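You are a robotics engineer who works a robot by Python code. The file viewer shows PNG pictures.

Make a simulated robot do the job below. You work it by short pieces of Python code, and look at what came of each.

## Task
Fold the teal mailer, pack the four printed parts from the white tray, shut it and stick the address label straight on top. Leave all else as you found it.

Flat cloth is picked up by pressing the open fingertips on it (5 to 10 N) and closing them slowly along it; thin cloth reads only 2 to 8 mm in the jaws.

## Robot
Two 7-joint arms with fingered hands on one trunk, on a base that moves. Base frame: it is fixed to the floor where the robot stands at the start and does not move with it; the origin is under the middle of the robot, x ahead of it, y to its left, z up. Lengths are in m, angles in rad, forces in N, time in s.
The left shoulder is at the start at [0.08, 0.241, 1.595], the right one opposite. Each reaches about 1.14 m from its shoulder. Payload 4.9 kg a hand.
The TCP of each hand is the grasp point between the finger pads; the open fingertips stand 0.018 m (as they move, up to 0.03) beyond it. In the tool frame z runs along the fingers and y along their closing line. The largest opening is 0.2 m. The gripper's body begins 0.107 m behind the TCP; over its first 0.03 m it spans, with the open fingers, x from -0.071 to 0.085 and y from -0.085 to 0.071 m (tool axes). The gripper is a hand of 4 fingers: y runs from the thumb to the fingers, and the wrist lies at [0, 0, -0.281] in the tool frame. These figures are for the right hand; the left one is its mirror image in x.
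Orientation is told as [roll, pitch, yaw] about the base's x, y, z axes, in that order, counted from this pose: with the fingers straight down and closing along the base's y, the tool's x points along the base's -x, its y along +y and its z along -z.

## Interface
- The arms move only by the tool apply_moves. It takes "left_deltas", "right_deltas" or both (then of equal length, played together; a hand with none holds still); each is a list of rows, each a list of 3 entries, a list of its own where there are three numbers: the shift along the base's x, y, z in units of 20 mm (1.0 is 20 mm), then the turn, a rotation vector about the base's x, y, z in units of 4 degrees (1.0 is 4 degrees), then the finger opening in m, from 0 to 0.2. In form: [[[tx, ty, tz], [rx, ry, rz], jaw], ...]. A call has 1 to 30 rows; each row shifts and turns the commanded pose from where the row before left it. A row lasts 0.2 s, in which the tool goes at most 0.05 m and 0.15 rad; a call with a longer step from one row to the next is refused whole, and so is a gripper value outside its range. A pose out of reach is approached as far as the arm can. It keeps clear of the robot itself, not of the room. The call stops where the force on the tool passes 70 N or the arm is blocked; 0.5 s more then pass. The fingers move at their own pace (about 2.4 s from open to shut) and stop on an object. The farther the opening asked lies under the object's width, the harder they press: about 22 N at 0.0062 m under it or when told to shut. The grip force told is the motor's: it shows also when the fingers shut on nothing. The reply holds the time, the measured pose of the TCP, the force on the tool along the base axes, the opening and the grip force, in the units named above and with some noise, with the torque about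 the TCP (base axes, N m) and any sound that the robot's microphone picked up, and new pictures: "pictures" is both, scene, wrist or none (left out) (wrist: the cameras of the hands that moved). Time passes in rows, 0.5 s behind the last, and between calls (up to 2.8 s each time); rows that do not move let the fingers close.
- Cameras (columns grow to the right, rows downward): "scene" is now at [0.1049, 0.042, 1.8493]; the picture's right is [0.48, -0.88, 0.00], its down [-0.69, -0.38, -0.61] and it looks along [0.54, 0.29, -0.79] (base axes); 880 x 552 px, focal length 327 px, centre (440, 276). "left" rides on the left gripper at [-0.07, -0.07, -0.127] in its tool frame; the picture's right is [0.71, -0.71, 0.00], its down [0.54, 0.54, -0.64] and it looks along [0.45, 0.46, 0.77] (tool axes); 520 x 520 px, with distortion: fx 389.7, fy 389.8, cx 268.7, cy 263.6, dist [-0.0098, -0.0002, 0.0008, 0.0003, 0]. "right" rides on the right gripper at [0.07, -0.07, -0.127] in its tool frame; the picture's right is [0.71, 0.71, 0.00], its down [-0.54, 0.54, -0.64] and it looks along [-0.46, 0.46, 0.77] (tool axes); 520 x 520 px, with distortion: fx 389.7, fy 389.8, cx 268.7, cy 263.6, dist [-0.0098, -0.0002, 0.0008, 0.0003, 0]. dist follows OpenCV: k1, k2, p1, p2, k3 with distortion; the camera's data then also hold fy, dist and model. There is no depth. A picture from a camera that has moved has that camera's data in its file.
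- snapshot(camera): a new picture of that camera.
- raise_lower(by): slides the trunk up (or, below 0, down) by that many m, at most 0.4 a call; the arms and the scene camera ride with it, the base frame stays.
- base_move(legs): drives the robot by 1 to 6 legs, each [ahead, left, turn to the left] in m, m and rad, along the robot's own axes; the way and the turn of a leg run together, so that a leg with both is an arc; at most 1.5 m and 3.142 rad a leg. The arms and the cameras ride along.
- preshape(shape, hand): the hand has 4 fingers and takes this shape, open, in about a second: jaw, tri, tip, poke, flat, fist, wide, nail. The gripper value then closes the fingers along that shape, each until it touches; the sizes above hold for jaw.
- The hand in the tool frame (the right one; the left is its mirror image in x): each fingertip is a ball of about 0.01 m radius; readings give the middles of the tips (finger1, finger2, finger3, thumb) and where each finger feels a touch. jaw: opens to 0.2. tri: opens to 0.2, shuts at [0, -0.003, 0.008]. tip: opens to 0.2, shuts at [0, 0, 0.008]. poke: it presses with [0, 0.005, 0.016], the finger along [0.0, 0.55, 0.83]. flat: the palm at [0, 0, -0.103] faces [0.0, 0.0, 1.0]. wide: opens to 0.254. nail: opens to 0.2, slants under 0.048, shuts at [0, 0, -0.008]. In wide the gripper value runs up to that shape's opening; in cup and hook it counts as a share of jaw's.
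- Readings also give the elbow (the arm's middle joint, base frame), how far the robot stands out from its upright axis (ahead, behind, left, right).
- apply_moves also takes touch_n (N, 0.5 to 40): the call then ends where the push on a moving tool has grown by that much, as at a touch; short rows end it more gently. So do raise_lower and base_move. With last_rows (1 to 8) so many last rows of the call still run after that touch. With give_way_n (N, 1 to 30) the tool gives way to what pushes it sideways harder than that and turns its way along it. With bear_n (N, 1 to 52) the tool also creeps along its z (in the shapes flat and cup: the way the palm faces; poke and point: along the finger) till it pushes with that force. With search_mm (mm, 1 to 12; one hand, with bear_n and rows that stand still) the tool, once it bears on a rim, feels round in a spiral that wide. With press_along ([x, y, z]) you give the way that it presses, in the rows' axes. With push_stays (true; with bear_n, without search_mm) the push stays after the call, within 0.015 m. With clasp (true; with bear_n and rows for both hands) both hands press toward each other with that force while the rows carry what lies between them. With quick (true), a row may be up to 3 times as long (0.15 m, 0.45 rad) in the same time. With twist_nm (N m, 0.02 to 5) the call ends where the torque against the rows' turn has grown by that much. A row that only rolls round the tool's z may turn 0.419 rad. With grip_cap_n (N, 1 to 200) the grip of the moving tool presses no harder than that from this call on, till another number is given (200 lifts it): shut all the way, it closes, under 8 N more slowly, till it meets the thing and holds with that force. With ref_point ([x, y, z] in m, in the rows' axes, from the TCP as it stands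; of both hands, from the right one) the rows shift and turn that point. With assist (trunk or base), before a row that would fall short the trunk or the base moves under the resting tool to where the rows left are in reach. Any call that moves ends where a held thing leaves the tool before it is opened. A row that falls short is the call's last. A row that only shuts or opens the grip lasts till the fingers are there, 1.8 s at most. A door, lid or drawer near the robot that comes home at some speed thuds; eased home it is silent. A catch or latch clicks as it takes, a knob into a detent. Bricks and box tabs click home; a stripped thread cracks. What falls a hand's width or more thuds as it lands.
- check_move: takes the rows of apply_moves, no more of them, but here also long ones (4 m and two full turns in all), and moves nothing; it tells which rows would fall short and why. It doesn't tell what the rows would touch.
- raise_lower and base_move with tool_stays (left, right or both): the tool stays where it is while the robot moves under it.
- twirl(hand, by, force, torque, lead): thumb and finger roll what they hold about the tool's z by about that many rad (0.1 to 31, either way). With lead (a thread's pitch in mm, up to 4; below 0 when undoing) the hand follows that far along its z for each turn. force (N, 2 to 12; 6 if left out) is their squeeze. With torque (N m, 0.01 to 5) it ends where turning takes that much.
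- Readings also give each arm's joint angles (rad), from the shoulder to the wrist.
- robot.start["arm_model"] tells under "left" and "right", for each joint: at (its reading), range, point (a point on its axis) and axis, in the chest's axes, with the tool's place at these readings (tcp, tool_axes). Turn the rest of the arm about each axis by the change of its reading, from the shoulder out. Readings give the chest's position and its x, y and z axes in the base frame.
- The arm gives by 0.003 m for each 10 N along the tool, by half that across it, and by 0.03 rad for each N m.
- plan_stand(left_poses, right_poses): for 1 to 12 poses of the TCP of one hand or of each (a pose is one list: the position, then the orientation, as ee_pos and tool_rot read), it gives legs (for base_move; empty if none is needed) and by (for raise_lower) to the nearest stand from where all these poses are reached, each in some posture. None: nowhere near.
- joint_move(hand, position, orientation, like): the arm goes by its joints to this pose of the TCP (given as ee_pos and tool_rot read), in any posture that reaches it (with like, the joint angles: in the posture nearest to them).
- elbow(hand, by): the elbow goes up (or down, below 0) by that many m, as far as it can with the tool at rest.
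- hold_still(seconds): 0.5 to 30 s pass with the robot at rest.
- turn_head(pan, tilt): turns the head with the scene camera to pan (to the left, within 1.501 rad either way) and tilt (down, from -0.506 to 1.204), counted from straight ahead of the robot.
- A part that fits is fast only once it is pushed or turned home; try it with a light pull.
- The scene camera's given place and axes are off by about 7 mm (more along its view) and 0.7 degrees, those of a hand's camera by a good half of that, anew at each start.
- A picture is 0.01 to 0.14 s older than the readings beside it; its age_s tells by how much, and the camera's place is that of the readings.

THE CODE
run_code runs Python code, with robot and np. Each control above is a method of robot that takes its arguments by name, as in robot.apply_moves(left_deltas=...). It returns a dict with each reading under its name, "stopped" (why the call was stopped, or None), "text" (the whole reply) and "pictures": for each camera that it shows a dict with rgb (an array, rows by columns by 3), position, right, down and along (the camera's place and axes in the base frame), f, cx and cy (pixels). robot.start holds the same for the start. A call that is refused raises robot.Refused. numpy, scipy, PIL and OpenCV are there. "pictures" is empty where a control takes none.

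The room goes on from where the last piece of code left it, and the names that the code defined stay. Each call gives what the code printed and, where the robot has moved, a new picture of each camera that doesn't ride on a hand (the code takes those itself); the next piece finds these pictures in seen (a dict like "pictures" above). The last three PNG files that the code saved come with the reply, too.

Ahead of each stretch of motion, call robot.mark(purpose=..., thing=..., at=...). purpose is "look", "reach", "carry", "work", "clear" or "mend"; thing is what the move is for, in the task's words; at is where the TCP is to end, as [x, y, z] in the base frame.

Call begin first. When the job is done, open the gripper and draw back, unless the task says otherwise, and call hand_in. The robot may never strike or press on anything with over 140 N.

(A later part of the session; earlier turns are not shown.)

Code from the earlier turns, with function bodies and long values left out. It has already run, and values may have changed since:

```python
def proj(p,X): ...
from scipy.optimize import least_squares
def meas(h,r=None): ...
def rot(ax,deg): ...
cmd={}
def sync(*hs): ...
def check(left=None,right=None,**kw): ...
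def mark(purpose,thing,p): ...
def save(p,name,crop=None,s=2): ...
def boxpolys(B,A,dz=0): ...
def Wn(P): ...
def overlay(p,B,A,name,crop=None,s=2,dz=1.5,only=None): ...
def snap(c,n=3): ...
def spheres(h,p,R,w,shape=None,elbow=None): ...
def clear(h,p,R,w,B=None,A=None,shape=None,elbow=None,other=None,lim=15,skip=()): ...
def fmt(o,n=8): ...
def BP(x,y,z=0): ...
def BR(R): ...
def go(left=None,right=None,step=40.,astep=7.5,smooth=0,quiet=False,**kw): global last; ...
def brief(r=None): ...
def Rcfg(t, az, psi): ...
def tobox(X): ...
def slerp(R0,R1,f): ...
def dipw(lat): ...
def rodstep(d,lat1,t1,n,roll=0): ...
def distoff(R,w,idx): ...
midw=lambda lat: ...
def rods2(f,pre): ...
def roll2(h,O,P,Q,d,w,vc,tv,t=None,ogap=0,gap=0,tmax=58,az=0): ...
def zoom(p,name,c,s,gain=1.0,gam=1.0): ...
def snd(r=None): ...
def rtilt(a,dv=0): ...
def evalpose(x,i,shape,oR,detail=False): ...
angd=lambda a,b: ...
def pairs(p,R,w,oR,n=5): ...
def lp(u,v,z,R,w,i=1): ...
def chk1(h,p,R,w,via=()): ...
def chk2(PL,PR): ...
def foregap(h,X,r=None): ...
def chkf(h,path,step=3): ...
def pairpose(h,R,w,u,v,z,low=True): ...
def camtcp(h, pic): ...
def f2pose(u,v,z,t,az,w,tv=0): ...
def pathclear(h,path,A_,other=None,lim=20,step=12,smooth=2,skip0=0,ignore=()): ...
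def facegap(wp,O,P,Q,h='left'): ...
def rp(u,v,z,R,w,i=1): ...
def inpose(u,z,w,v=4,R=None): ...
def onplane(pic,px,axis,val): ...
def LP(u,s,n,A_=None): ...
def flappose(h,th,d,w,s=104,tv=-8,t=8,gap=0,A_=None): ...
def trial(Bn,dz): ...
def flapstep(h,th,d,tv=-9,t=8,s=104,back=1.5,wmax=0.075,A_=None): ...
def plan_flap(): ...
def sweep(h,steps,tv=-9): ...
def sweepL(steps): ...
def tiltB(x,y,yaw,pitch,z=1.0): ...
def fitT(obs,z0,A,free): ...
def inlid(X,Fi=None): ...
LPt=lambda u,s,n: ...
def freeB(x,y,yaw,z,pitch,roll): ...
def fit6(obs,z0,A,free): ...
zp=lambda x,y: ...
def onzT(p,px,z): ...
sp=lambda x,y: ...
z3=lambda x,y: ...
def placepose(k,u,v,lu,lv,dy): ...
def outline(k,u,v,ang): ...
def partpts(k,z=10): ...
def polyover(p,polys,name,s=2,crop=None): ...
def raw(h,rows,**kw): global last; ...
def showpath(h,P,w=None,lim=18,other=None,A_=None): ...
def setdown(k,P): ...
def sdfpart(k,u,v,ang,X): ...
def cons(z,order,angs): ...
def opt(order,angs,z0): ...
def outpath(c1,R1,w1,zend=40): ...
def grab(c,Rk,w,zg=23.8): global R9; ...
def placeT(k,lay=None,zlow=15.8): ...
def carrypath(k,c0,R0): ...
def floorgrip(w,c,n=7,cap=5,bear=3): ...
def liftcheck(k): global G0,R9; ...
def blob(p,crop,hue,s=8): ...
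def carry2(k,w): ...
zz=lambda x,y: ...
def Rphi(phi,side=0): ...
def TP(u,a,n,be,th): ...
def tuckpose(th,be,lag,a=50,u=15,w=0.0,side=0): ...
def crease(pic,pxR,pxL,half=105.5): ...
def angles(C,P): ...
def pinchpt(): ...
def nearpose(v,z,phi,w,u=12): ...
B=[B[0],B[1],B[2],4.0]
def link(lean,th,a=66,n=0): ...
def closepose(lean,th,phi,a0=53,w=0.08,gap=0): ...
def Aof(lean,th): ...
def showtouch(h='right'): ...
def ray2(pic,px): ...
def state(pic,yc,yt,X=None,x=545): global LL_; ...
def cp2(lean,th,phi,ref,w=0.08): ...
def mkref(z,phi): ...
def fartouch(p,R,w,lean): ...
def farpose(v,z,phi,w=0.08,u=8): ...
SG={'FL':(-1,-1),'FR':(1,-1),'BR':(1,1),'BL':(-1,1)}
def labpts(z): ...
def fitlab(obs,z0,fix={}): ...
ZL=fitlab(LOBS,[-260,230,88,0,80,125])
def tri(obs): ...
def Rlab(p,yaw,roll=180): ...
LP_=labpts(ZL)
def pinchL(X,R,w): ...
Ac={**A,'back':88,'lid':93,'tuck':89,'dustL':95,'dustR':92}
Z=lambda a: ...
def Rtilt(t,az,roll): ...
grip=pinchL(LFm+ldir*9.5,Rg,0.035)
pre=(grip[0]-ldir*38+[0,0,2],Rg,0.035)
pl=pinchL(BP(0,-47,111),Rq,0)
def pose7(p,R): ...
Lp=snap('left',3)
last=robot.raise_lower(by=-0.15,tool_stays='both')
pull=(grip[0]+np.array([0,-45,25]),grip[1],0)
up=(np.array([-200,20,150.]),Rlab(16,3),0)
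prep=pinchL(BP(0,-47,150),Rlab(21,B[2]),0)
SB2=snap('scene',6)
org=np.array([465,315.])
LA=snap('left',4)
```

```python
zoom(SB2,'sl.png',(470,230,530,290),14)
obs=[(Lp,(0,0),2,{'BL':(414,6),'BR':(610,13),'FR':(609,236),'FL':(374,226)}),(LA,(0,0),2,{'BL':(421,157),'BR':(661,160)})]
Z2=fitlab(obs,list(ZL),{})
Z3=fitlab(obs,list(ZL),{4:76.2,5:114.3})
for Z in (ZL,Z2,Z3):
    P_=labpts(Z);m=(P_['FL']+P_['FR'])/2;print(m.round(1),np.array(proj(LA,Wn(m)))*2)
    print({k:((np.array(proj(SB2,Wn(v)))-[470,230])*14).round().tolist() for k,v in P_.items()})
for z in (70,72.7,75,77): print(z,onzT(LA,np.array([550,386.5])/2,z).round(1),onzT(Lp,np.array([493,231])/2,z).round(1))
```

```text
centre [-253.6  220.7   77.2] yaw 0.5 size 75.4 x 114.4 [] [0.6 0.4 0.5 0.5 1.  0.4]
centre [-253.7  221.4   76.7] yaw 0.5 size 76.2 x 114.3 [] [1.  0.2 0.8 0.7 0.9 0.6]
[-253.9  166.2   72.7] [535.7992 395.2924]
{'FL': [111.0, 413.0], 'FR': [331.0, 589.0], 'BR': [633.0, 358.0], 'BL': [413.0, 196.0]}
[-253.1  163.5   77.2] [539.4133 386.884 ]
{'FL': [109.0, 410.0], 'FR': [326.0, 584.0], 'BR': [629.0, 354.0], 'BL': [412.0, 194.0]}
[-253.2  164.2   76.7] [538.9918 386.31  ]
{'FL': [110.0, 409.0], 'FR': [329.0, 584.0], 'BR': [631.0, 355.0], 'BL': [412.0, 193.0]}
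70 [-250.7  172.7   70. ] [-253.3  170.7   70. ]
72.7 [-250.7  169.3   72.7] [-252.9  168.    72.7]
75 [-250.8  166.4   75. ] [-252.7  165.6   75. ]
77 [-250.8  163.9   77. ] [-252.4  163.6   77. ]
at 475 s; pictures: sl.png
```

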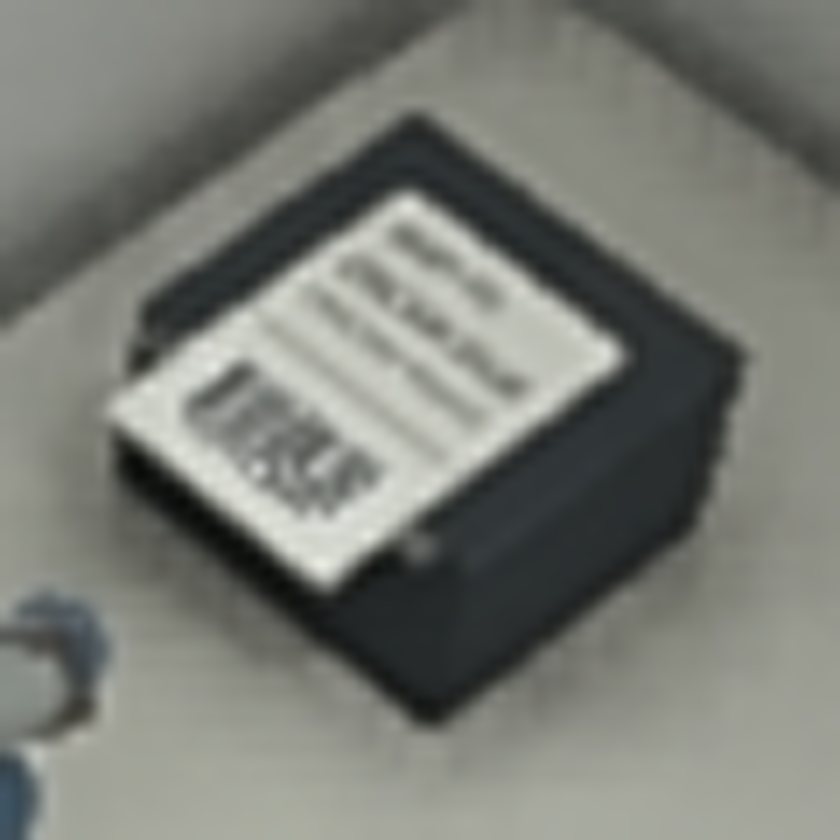

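```python
ZL=np.array([-253.6,221.8,76.2,0.5,76.2,114.3]);LP_=labpts(ZL);LFm=(LP_['FL']+LP_['FR'])/2
Rg=Rlab(9,0.5)
grip=pinchL(LFm+[0,10,0],Rg,0.035);print(grip[0])
mark('reach','address label',grip[0])
r=go(left=[(grip[0]+[0,-14,0.5],Rg,0.035,14),(grip[0],Rg,0.035,7)],touch_n=5)
if not r['stopped']:
    r=go(left=[(None,None,0.0)]+[(None,)]*5)
    print(r.get('heard'))
LG=snap('left',3);save(LG,'lg.png',None,2)
p,R=meas('left');print([ (p+R@np.array(t)*1000).round(1).tolist() for t in last['left_fingertips']],last.get('left_touch'),last['left_moment'])
```

```text
[-253.0409  167.7386   77.295 ]
t=477.1 
 L p[-253.9  168.4   76.7] z[-0.01  0.99 -0.16] F[-0.  -0.1  0.5] w0.0350 g0.0 el[  -2. -397.  301.] 
 R p[277.   46.4 163.9] z[-0.32  0.11 -0.94] F[-0.7 -0.1 -0.2] w0.0292 g0.1 el[ 492. -354.  279.] 
t=479.9 
 L p[-253.9  168.8   76.6] z[-0.01  0.99 -0.16] F[-0.3  0.9  0.8] w0.0019 g22.1 el[   1. -394.  305.] touch [[-258.0, 178.0, 79.0], [-258.0, 175.0, 73.0], [-250.0, 176.0, 73.0], [-251.0, 178.0, 78.0]]
 R p[277.1  46.3 163.9] z[-0.32  0.11 -0.94] F[-0.   0.1  0. ] w0.0292 g0.1 el[ 492. -354.  279.] 
None
[[-260.3, 177.9, 82.2], [-261.1, 175.2, 68.6], [-247.2, 175.2, 68.8], [-246.6, 178.1, 82.6]] [[-0.0056, 0.0005, 0.0087], [-0.0009, 0.0051, 0.0072], [0.0048, -0.0009, 0.0074], [0.0007, -0.0041, 0.0085]] [0.01, -0.07, 0.06]
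at 480 s; pictures: scene, lg.png
```

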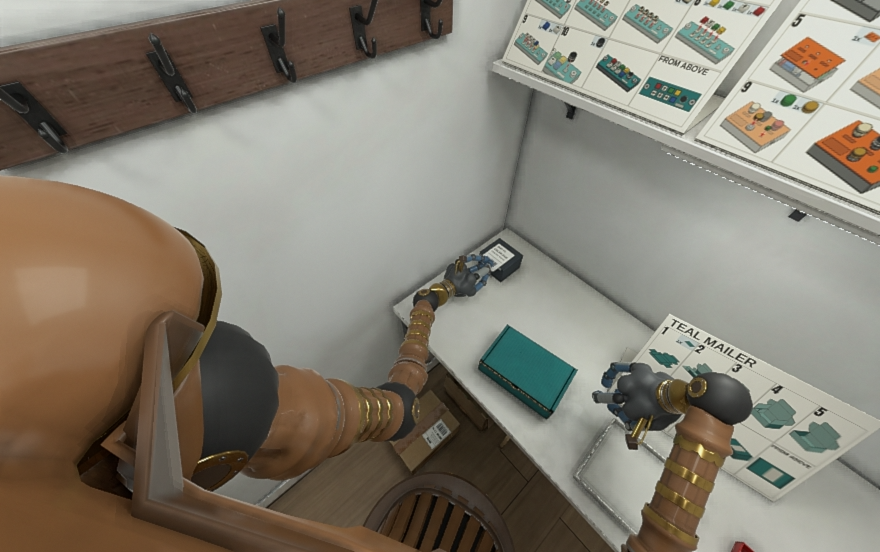

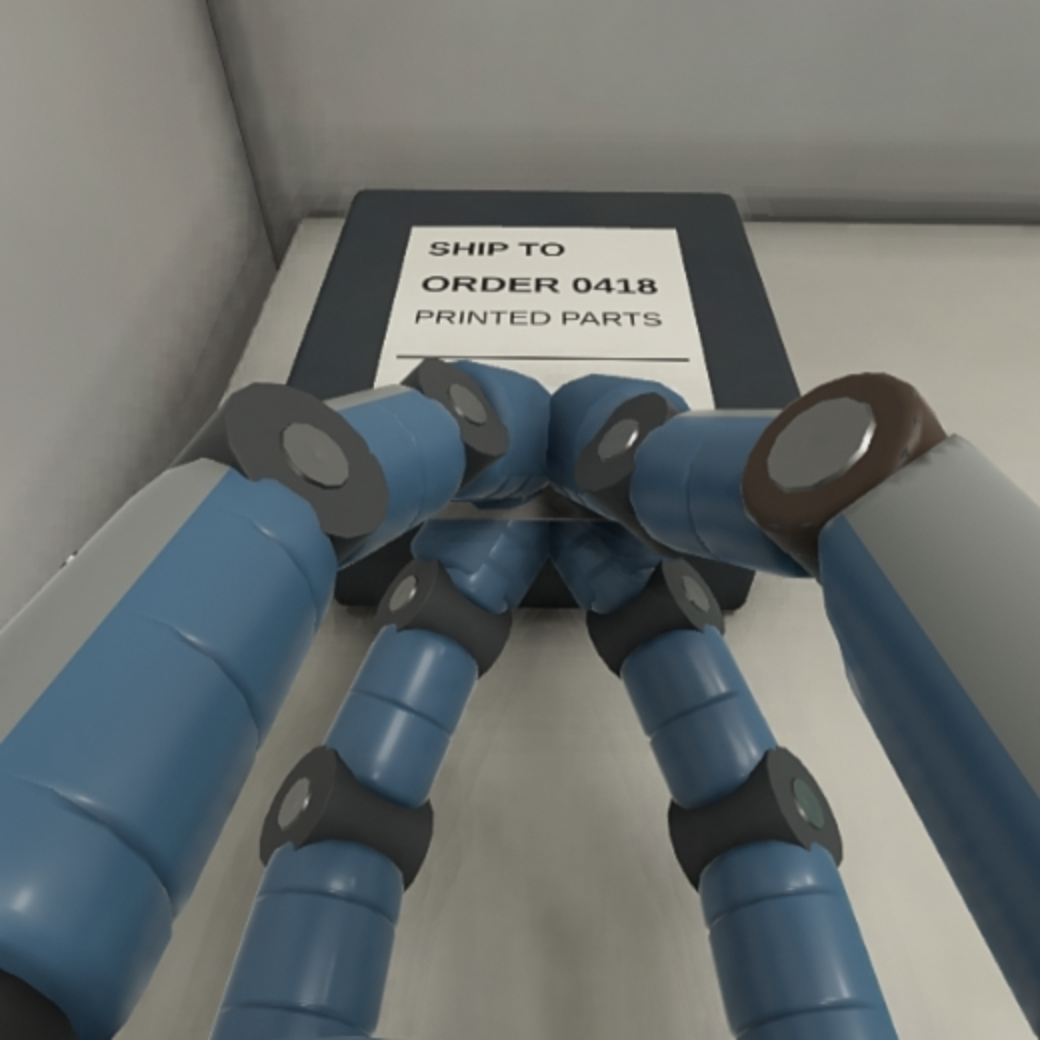

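```python
p0=cmd['left'][0].copy()
mark('work','address label',p0+[0,-40,24])
r=go(left=[(p0+[0,-40,24],Rg,0.0,5)],touch_n=9)
print(r.get('heard'),last['left_moment'])
LH=snap('left',3);save(LH,'lh.png',None,2)
S=snap('scene',3);zoom(S,'sl.png',(420,220,540,320),8)
```

```text
t=482.4 
 L p[-251.9  128.7  101.2] z[-0.01  0.99 -0.16] F[-0.2 -0.8  0.1] w0.0021 g14.7 el[  -1. -451.  284.] touch [[-255.0, 137.0, 103.0], [-256.0, 135.0, 97.0], [-248.0, 136.0, 97.0], [-249.0, 137.0, 103.0]]
 R p[276.9  46.2 163.9] z[-0.32  0.11 -0.94] F[0.1 0.1 0. ] w0.0292 g0.1 el[ 490. -356.  277.] 
None [0.01, -0.01, 0.04]
at 482 s; pictures: scene, lh.png, sl.png
```

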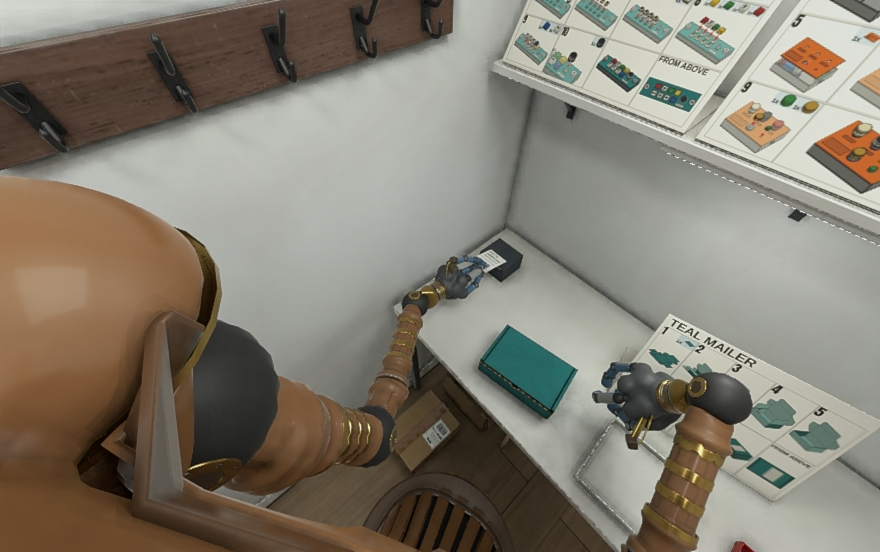

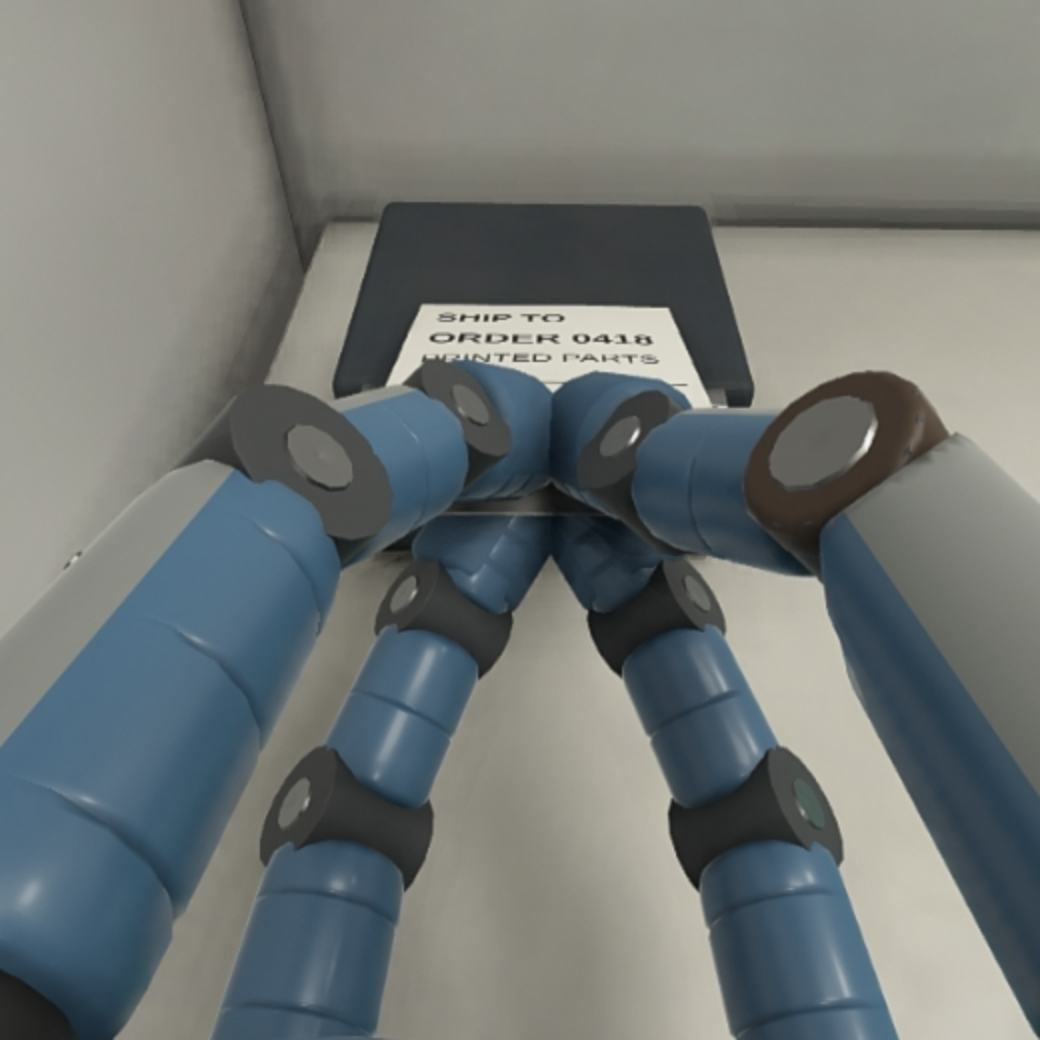

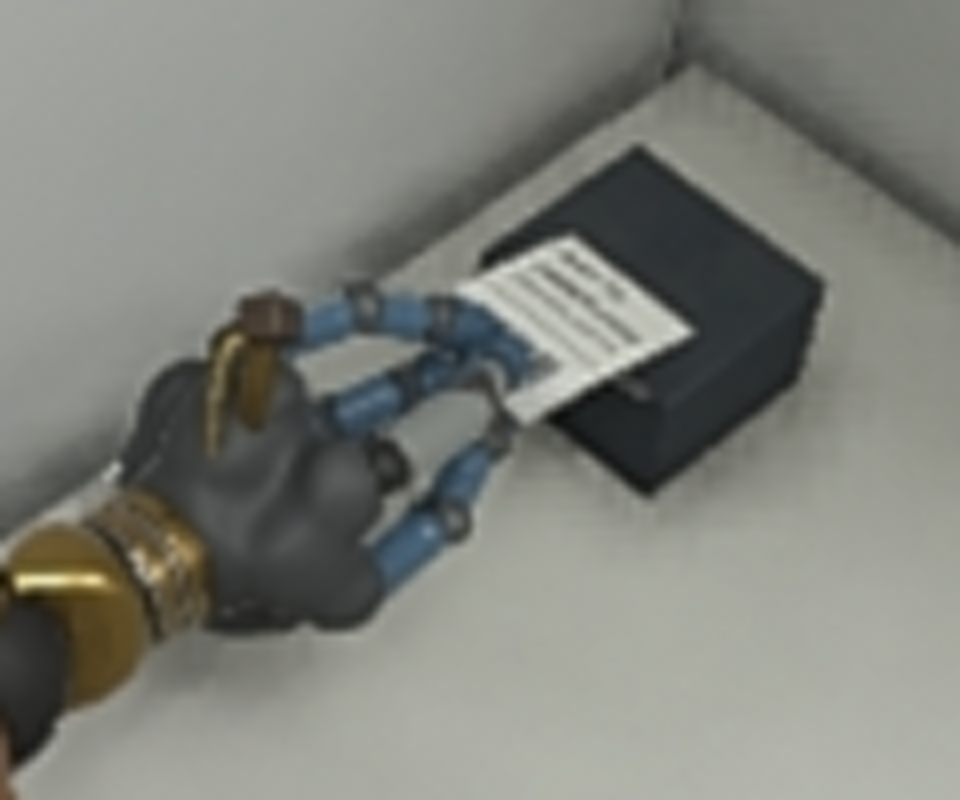

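```python
def inhand(pic,d,front_y,z0=None,extra=[],pr=True,zf=0.0):
    """fit label pose: far corners + front edge line + passes between finger tips"""
    p,R=meas('left');tips=np.array([p+R@np.array(t)*1000 for t in last['left_fingertips']]);c=tips.mean(0)
    def pose(z):
        Rl=rot([0,0,1],z[3])@rot([1,0,0],z[4])@rot([0,1,0],z[5]);return np.array(z[:3]),Rl
    def pts(z):
        o,Rl=pose(z);return {k:o+Rl@[s[0]*76.2/2,s[1]*114.3/2,0] for k,s in SG.items()}
    def f(z):
        P_=pts(z);o=[]
        for k,px in d.items(): o+=list(np.array(proj(pic,Wn(P_[k])))-np.array(px)/2)
        if front_y is not None: o.append(proj(pic,Wn((P_['FL']+P_['FR'])/2))[1]-front_y/2)
        oo,Rl=pose(z);q=Rl.T@(c-oo);o.append(q[2]*2);o.append(q[0]*0.5);o.append(z[5]*0.3)
        for pc,org,s,dd in extra:
            for k,px in dd.items(): o+=list(0.5*(np.array(proj(pc,Wn(P_[k])))-(np.array(org[:2])+np.array(px)/s)))
        return np.array(o)
    if z0 is None:
        ax=R[:,2];z0=list(c+ax*46)+[np.degrees(np.arctan2(-ax[0],ax[1])),np.degrees(np.arcsin(ax[2])),0]
    s=least_squares(f,z0);z=s.x;oo,Rl=pose(z);P_=pts(z)
    if pr: print('centre',z[:3].round(1),'yaw %.1f pitch %.1f roll %.1f'%tuple(z[3:]),'tips in label',(Rl.T@(c-oo)).round(1),'res',s.fun.round(1));print({k:v.round(1).tolist() for k,v in P_.items()})
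    return z,P_,(R.T@(oo-p),R.T@Rl)
zH,PH,relH=inhand(LH,{'BL':(421,304),'BR':(668,307)},515)
zH2,PH2,relH2=inhand(LH,{'BL':(421,304),'BR':(668,307)},515,extra=[(S,(420,220),8,{'BL':(571,235),'BR':(695,333),'FR':(522,425)})])
up=(np.array([-200,50,160.]),Rlab(13,3),0)
prep=pinchL(BP(0,-47,150),Rlab(18,B[2]),0)
check(left=[up,prep,pinchL(BP(0,-47,111),Rlab(18,B[2]),0)])
print(last['left_joint angles'])
```

```text
centre [-253.1  180.1   89.5] yaw 1.6 pitch -13.6 roll 0.8 tips in label [  0.  -44.9   0.1] res [-0.5  0.1  0.5  0.  -0.2  0.2  0.   0.2]
{'FL': [-289.6, 123.6, 103.4], 'FR': [-213.4, 125.6, 102.4], 'BR': [-216.6, 236.6, 75.5], 'BL': [-292.7, 234.7, 76.5]}
centre [-253.3  180.1   89.5] yaw 1.4 pitch -13.6 roll 0.7 tips in label [  0.5 -44.8   0.1] res [-0.5  0.   0.5  0.  -0.1  0.2  0.2  0.2 -0.1  0.   0.  -0.1  0.7  0. ]
{'FL': [-290.1, 123.7, 103.4], 'FR': [-213.9, 125.4, 102.5], 'BR': [-216.6, 236.4, 75.6], 'BL': [-292.8, 234.8, 76.5]}
12 rows: left hand would fall short: row 10, 11, 12 (row 10: the arm would meet the robot's body; short by 0.028 m and 0.017 rad; another posture of the arm reaches the last pose; with assist the robot looks for a place from which the rows are in reach)
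left fingertips at the last pose, as now bent (base frame): [[0.667, 0.337, 0.967], [0.663, 0.335, 0.954], [0.67, 0.322, 0.954], [0.673, 0.324, 0.967]]
[-0.518, 0.124, 0.89, 1.251, 1.52, -0.679, 0.599]
at 482 s; pictures: scene
```

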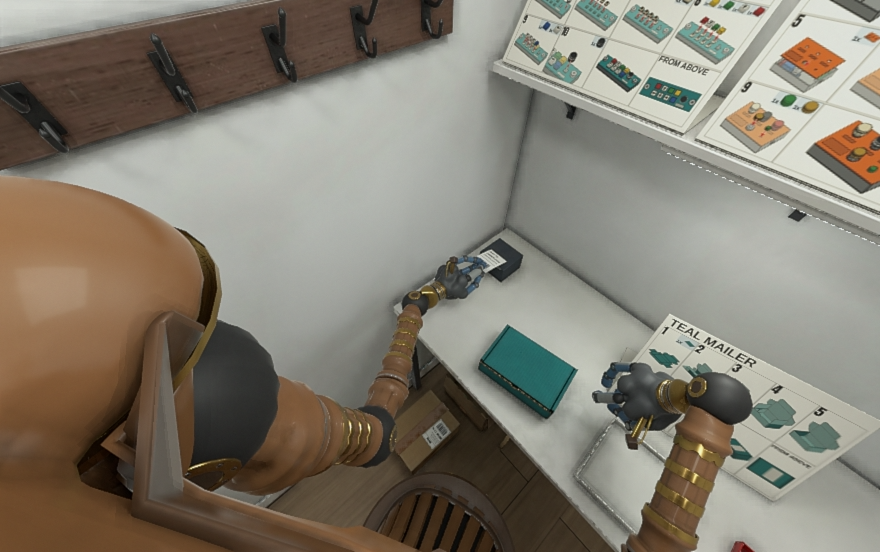

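```python
mark('carry','address label',pl[0])
last=robot.raise_lower(by=0.12,tool_stays='right')
print(last['stopped'],last.get('heard'));brief();sync()
LH=snap('left',3);save(LH,'lh.png',None,2)
S=snap('scene',3);zoom(S,'sl.png',(410,220,530,320),8)
check(left=[prep,pinchL(BP(0,-47,111),Rlab(18,B[2]),0)])
```

```text
None None
t=484.8 
 L p[-253.1  128.5  219.9] z[-0.01  0.99 -0.16] F[ 0.2 -0.1 -0.8] w0.0018 g15.0 el[   1. -449.  405.] touch [[-257.0, 137.0, 223.0], [-257.0, 136.0, 216.0], [-249.0, 136.0, 216.0], [-249.0, 138.0, 222.0]]
 R p[277.9  47.2 163.2] z[-0.32  0.11 -0.94] F[0.1 0.3 0.3] w0.0292 g0.0 el[ 517. -375.  397.] 
11 rows: every row is in reach
left fingertips at the last pose, as now bent (base frame): [[0.667, 0.337, 0.969], [0.663, 0.335, 0.955], [0.669, 0.322, 0.955], [0.673, 0.324, 0.969]]
at 485 s; pictures: scene, lh.png, sl.png
```

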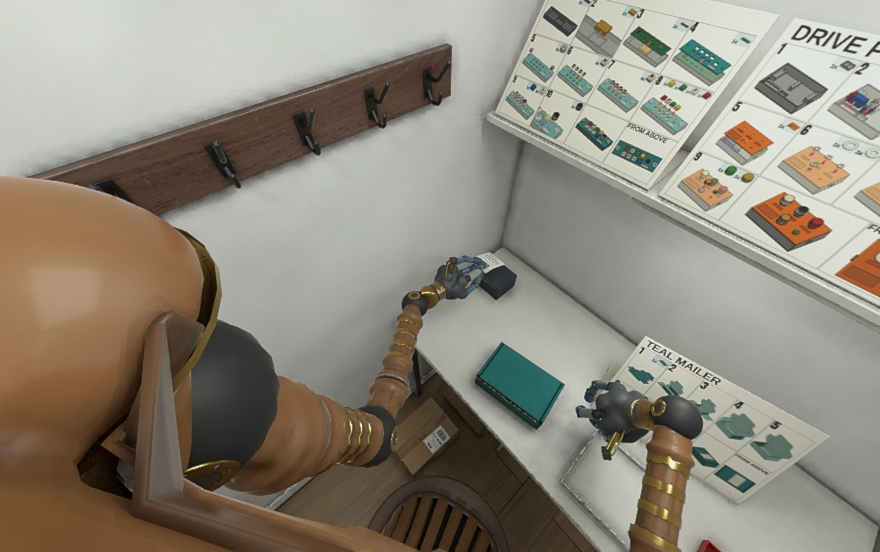

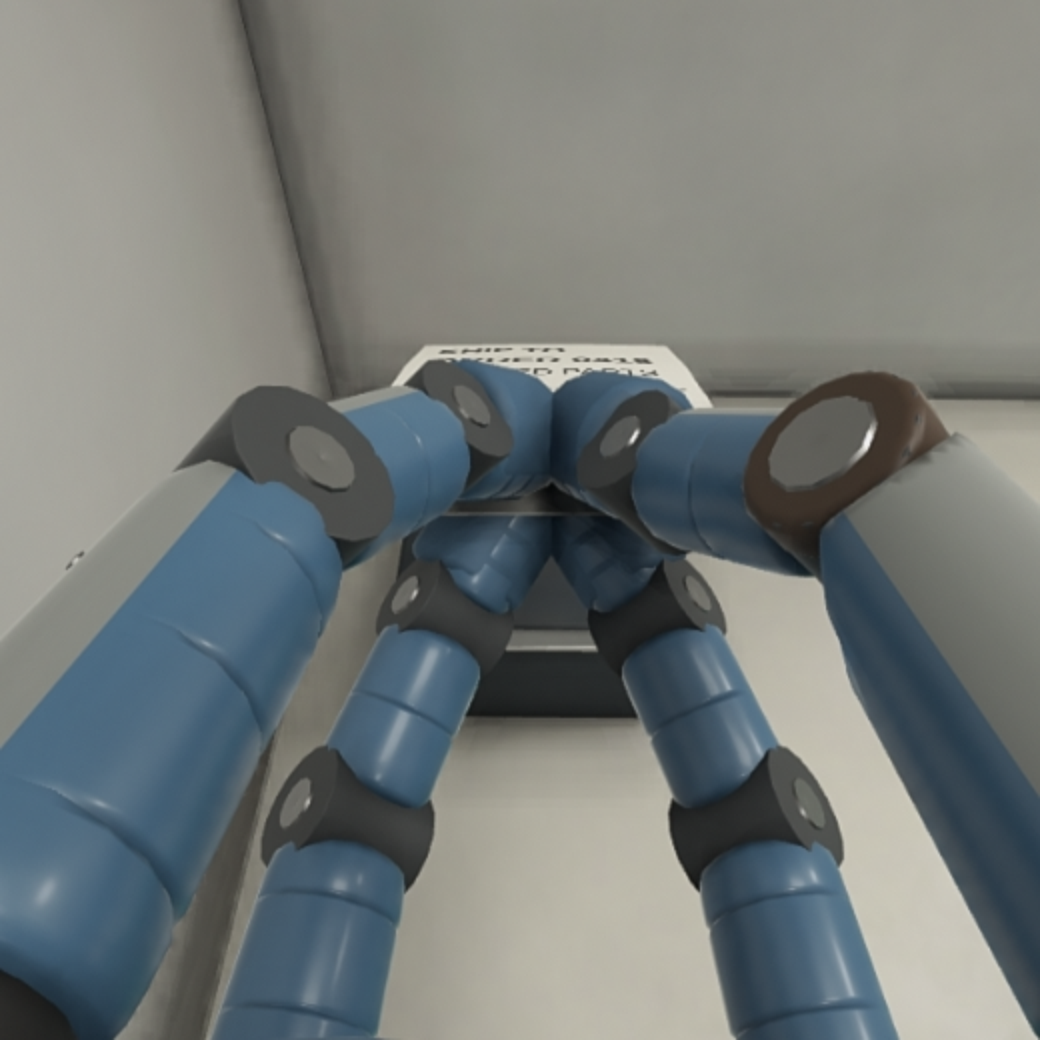

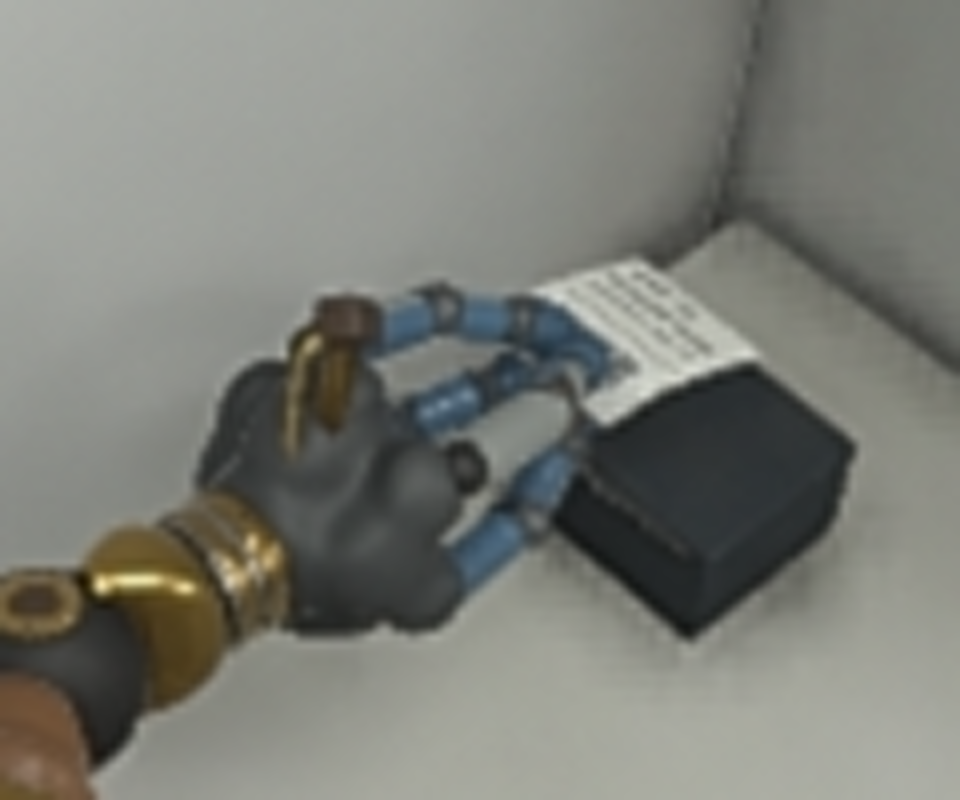

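```python
zoom(LH,'lz.png',(180,150,380,280),6)
zH,PH,relH=inhand(LH,{'BL':(425,345),'BR':(667,346)},515,extra=[(S,(410,220),8,{'BL':(638,258),'BR':(762,360),'FR':(602,428)})])
def faredge(pic,a,b,ex=None,wd=76.2):
    p,R=meas('left');c=p+R@[0,0,8]
    def P(z):
        d=rot([0,0,1],z[3])@rot([0,1,0],z[4])@[wd/2,0,0];return np.array(z[:3])-d,np.array(z[:3])+d
    def f(z):
        A_,B_=P(z);o=list(np.array(proj(pic,Wn(A_)))-np.array(a)/2)+list(np.array(proj(pic,Wn(B_)))-np.array(b)/2)
        o.append((B_-A_)@(np.array(z[:3])-c)/76/2)
        return np.array(o)
    s=least_squares(f,list(c+R@[0,0,100])+[np.degrees(np.arctan2(-R[0,2],R[1,2])),0]);z=s.x;d=z[:3]-c
    print('far mid',z[:3].round(1),'yaw %.1f roll %.1f'%tuple(z[3:]),'chord %.1f pitch %.1f'%(np.linalg.norm(d),np.degrees(np.arcsin(d[2]/np.linalg.norm(d)))),s.fun.round(1));return z
faredge(LH,(425,345),(667,346))
```

```text
centre [-253.5  176.9  204. ] yaw 0.5 pitch -19.9 roll -0.3 tips in label [  0.1 -43.2   0.1] res [-0.4 -0.   0.4  0.1 -0.1  0.2  0.  -0.1  0.1 -0.   0.2 -0.5  0.4 -0.3]
{'FL': [-291.1, 122.8, 223.3], 'FR': [-214.9, 123.7, 223.7], 'BR': [-215.9, 231.1, 184.7], 'BL': [-292.1, 230.2, 184.3]}
far mid [-254.   232.1  183.6] yaw 0.6 roll -0.4 chord 101.9 pitch -20.1 [ 0. -0.  0.  0. -0.]
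at 485 s; pictures: lz.png
```

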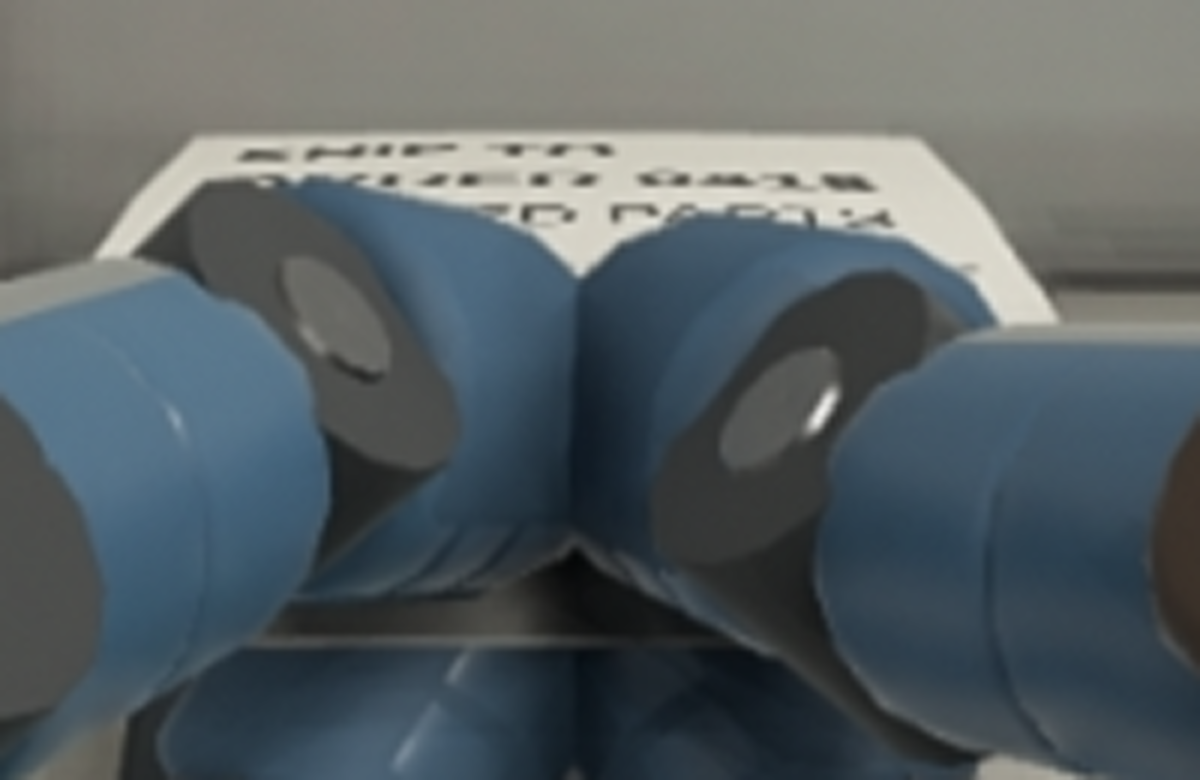

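```python
bp=boxpolys(B,Ac)
for k in ('lid','tuck','dustL','dustR','front'):
    P_=np.array([tobox(x) for x in bp[k]]);print(k,P_.min(0).round(1),P_.max(0).round(1))
UC,VC=1.0,0.0;VF=VC+57.2;CH=102.0
def layL(h,pit,w=0.0,du=0,dv=0,dyaw=0,sl=0.0):
    # pinch centre h above the far edge's landing height, far edge on its mark
    R=Rlab(pit,B[2]+dyaw);c=BP(UC+du,VF+dv,75.5)+rot([0,0,1],B[2]+dyaw)@[0,-np.sqrt((CH-sl)**2-h*h),h];return (c-R@[0,0,8],R,w)
hov=layL(45,15);hov=(hov[0]+[0,0,14],hov[1],0.0)
low=layL(26,20,sl=0.7)
print(tobox(hov[0]),tobox(low[0]))
for nm,q in (('hov',hov),('low',low),('open',(low[0],low[1],0.014)),('back',(low[0]+BR(np.eye(3))@[0,-30,-2],low[1],0.014))):
    print(nm,fmt(clear('left',*q,B,Ac,lim=15)))
SL,_=spheres('left',*low,None,np.array([-50,-560,400.]))
for t,az,psi in ((0,0,180),(2,-90,180),(8,0,180),(2,-90,135)):
    R=Rcfg(t,az,psi);pin=(BP(UC,46,94),R,0.004);ctr=(BP(UC,0,93),R,0.004)
    print(t,az,psi,fmt(clear('right',*pin,B,Ac,None,None,SL,lim=60,skip=[k for k in bp])))
    check(left=[hov,low,(None,),(low[0]+BR(np.eye(3))@[0,-60,10],low[1],0.014)],right=[(BP(70,46,150),R,0.004),(BP(UC,46,115),R,0.004),pin,ctr])
print(last['right_joint angles'],[ (j['range']) for j in robot.start['arm_model']['right']['joints']] if 'joints' in robot.start['arm_model']['right'] else robot.start['arm_model']['right'].keys())
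```

```text
lid [-104.  -65.   73.] [104.   76.5  75.5]
tuck [-99. -65.   7.] [ 99. -65.  73.]
dustL [-104.   -60.     8.2] [-98.3  74.   75.4]
dustR [101.7 -60.    8. ] [104.   74.   75.4]
front [-112.5  -80.2    4. ] [112.5 -74.   74.7]
[  1.     -42.0643 136.5706] [  1.     -48.2241 104.2362]
hov 
low f3m-front:-2 f2m-front:-2 f3m-lid:1 f2m-lid:1 f3m-tuck:1 f2m-tuck:1 f3d-lid:3 f2d-lid:3
open f3m-front:-6 f2m-front:-6 f3m-lid:-4 f2m-lid:-4 f3m-tuck:-4 f2m-tuck:-4 f3d-lid:-1 f2d-lid:-1
back f3d-front:-2 f2d-front:-2 f3t-front:-1 f2t-front:-1 f2m-front:2 f3m-front:2 f3t-tuck:6 f2t-tuck:6
0 0 180 f1m-hand:20 f1p-hand:21 f1d-hand:37 f1t-hand:48
15 rows: left hand would fall short: row 9, 10, 14, 15 (row 9: the arm would meet the robot's body; short by 0.034 m and 0.017 rad; another posture of the arm reaches the last pose; with assist the robot looks for a place from which the rows are in reach)
left fingertips at the last pose, as now bent (base frame): [[0.619, 0.312, 0.97], [0.614, 0.309, 0.957], [0.62, 0.297, 0.957], [0.625, 0.299, 0.97]]
right fingertips at the last pose, as now bent (base frame): [[0.686, 0.338, 0.936], [0.698, 0.371, 0.936], [0.73, 0.36, 0.936], [0.72, 0.327, 0.936]]
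2 -90 180 f1m-hand:18 f1p-hand:18 f1d-hand:37 f1t-hand:48 cam-hand:58
15 rows: left hand would fall short: row 9, 10, 14, 15 (row 9: the arm would meet the robot's body; short by 0.034 m and 0.017 rad; another posture of the arm reaches the last pose; with assist the robot looks for a place from which the rows are in reach)
left fingertips at the last pose, as now bent (base frame): [[0.619, 0.312, 0.97], [0.614, 0.309, 0.957], [0.62, 0.297, 0.957], [0.625, 0.299, 0.97]]
right fingertips at the last pose, as now bent (base frame): [[0.686, 0.338, 0.935], [0.698, 0.372, 0.936], [0.731, 0.36, 0.937], [0.72, 0.327, 0.936]]
8 0 180 f1p-hand:19 f1m-hand:20 f1d-hand:37 f1t-hand:48
15 rows: left hand would fall short: row 9, 10, 14, 15 (row 9: the arm would meet the robot's body; short by 0.034 m and 0.017 rad; another posture of the arm reaches the last pose; with assist the robot looks for a place from which the rows are in reach)
left fingertips at the last pose, as now bent (base frame): [[0.619, 0.312, 0.97], [0.614, 0.309, 0.957], [0.62, 0.297, 0.957], [0.625, 0.299, 0.97]]
right fingertips at the last pose, as now bent (base frame): [[0.686, 0.339, 0.936], [0.697, 0.372, 0.94], [0.73, 0.361, 0.936], [0.719, 0.328, 0.933]]
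2 -90 135 f4p-hand:34 f1p-hand:34 f4m-hand:36 f1m-hand:36 cam-hand:44 f4d-hand:45 f1d-hand:45 f4t-hand:53
15 rows: left hand would fall short: row 9, 10, 14, 15 (row 9: the arm would meet the robot's body; short by 0.034 m and 0.017 rad; another posture of the arm reaches the last pose; with assist the robot looks for a place from which the rows are in reach)
left fingertips at the last pose, as now bent (base frame): [[0.619, 0.312, 0.97], [0.614, 0.309, 0.957], [0.62, 0.297, 0.957], [0.625, 0.299, 0.97]]
right fingertips at the last pose, as now bent (base frame): [[0.685, 0.357, 0.936], [0.717, 0.373, 0.937], [0.732, 0.341, 0.937], [0.701, 0.325, 0.936]]
[-0.579, -0.166, 0.585, 1.881, 0.353, -1.511, -0.583] dict_keys(['at', 'range', 'point', 'axis', 'slides', 'tcp', 'tool_axes'])
at 485 s; pictures: scene
```

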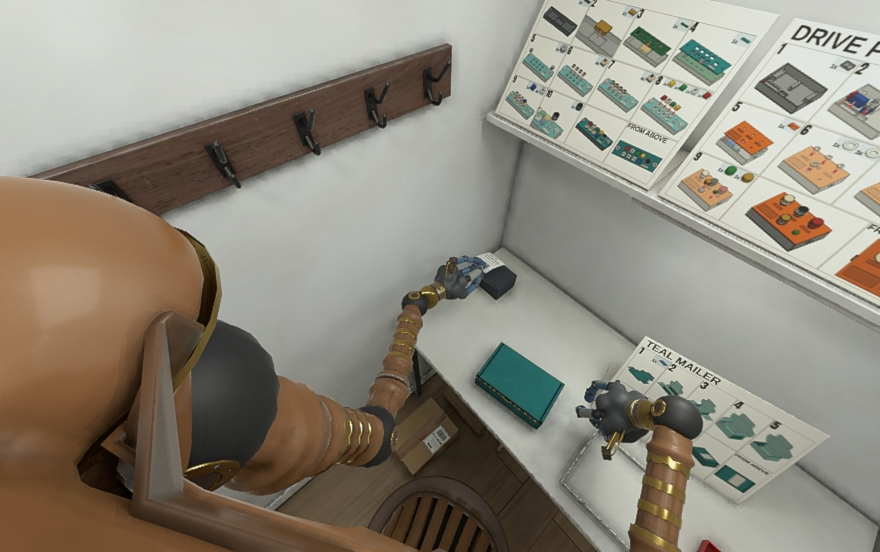

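```python
for h in (28,32,36,40):
    for pit in (16,20,25,30):
        q=layL(h,pit,sl=0.5);a=clear('left',*q,B,Ac,lim=30);b=clear('left',q[0],q[1],0.012,B,Ac,lim=30)
        print(h,pit,'chord %.1f'%np.degrees(np.arcsin(h/102)),'closed %.1f open %.1f'%(min(a.values()),min(b.values())),end=' | ')
    print()
for hp,lp in ((15,20),(18,22),(22,25),(25,28)):
    hv=layL(102*np.sin(np.radians(hp+11)),hp);hv=(hv[0]+[0,0,14],hv[1],0.0);lw=layL(34,lp,sl=0.5)
    bk=(lw[0]-lw[1][:,2]*40,lw[1],0.012)
    print(hp,lp);check(left=[hv,lw,bk,(bk[0]+[-120,0,20],lw[1],0.02)])
```

```text
28 16 chord 15.9 closed -2.1 open -5.8 | 28 20 chord 15.9 closed 0.3 open -3.3 | 28 25 chord 15.9 closed 3.6 open 0.3 | 28 30 chord 15.9 closed 6.6 open 3.2 | 
32 16 chord 18.3 closed 1.2 open -1.6 | 32 20 chord 18.3 closed 4.5 open 0.8 | 32 25 chord 18.3 closed 7.7 open 4.2 | 32 30 chord 18.3 closed 10.6 open 7.1 | 
36 16 chord 20.7 closed 4.9 open 1.7 | 36 20 chord 20.7 closed 8.2 open 5.0 | 36 25 chord 20.7 closed 11.8 open 8.3 | 36 30 chord 20.7 closed 14.6 open 11.1 | 
40 16 chord 23.1 closed 8.8 open 5.4 | 40 20 chord 23.1 closed 12.0 open 8.8 | 40 25 chord 23.1 closed 16.0 open 12.4 | 40 30 chord 23.1 closed 18.6 open 15.1 | 
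15 20
16 rows: left hand would fall short: row 9, 10, 12 (row 9: the arm would meet the robot's body; short by 0.034 m and 0.017 rad; another posture of the arm reaches the last pose; with assist the robot looks for a place from which the rows are in reach)
left fingertips at the last pose, as now bent (base frame): [[0.608, 0.438, 1.001], [0.604, 0.436, 0.988], [0.61, 0.423, 0.988], [0.614, 0.425, 1.001]]
18 22
16 rows: every row is in reach
left fingertips at the last pose, as now bent (base frame): [[0.608, 0.439, 1.003], [0.604, 0.437, 0.99], [0.61, 0.424, 0.99], [0.615, 0.427, 1.003]]
22 25
16 rows: every row is in reach
left fingertips at the last pose, as now bent (base frame): [[0.61, 0.439, 1.004], [0.605, 0.437, 0.991], [0.611, 0.424, 0.991], [0.616, 0.426, 1.004]]
25 28
17 rows: every row is in reach
left fingertips at the last pose, as now bent (base frame): [[0.61, 0.44, 1.006], [0.604, 0.437, 0.994], [0.611, 0.425, 0.994], [0.616, 0.428, 1.006]]
at 485 s; pictures: scene
```

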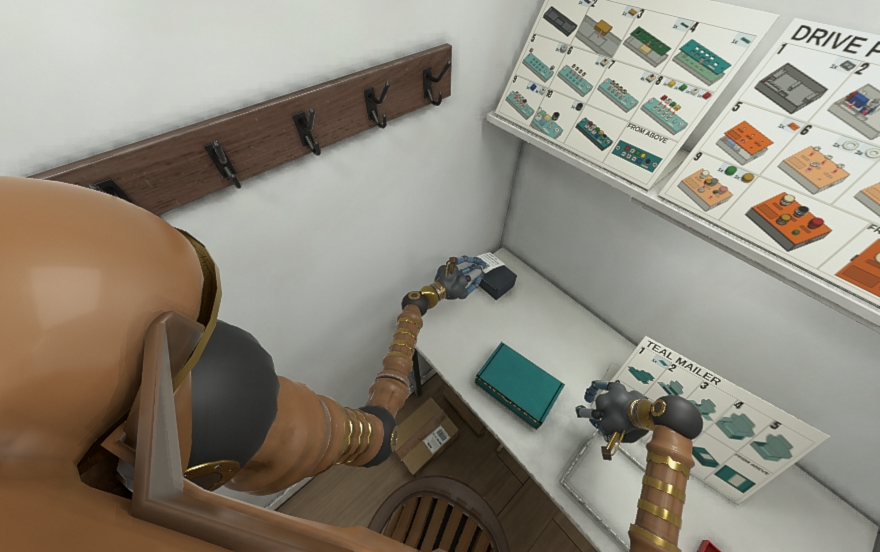

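```python
hv=layL(102*np.sin(np.radians(30.5)),20);hv=(hv[0]+[0,0,14],hv[1],0.0)
Rp_=Rcfg(2,-90,180)
wR=(BP(118,52,135),Rp_,0.004)
midL=(np.array([-20,-5,180.]),Rlab(17,8),0.0);midR=(BP(150,38,148),slerp(cmd['right'][1],Rp_,0.65),0.012)
SL,_=spheres('left',*hv,None,np.array([-50,-560,400.]))
print(tobox(hv[0]),fmt(clear('right',*wR,B,Ac,None,None,SL,lim=70)))
print(fmt(pathclear('right',[midR,wR],Ac,lim=40)))
check(left=[midL,hv],right=[midR,wR],step=28,astep=6,smooth=2)
mark('carry','address label',hv[0])
r=go(left=[midL,hv+(20,)],right=[midR,wR],step=30,astep=6,smooth=2)
robot.hold_still(seconds=0.5) if False else None
LH=snap('left',4);save(LH,'lh.png',None,2)
RH=snap('right',4);save(RH,'rh.png',None,2)
S=snap('scene',4);zoom(S,'sl.png',(440,320,600,450),7)
```

```text
[  1.     -38.2037 144.0051] f2t-topR:38 f2t-inR:38 f1t-topR:38 f1t-outR:38 f1t-inR:38 f3t-topR:39 f3t-outR:39 f3t-inR:39
f2t-topR:38 f2t-inR:38 f1t-topR:38 f1t-outR:38 f1t-inR:38 f3t-topR:39 f3t-outR:39 f3t-inR:39
15 rows: every row is in reach
left fingertips at the last pose, as now bent (base frame): [[0.681, 0.343, 0.999], [0.677, 0.341, 0.986], [0.683, 0.328, 0.986], [0.687, 0.33, 0.999]]
right fingertips at the last pose, as now bent (base frame): [[0.785, 0.257, 0.977], [0.796, 0.29, 0.978], [0.829, 0.278, 0.979], [0.818, 0.245, 0.978]]
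t=488.8 
 L p[ 90.4 -42.5 144.5] z[-0.17  0.92 -0.34] F[-0.2 -0.1 -0.5] w0.0023 g15.6 el[ -26. -643.  412.] touch [[86.0, -35.0, 145.0], [86.0, -37.0, 138.0], [93.0, -35.0, 138.0], None]
 R p[189.3  66.9 135.1] z[-0.01  0.03 -1.  ] F[-0.2 -0.4 -0.1] w0.0091 g15.4 el[ 399. -304.  404.]
at 489 s; pictures: scene, lh.png, rh.png, sl.png
```

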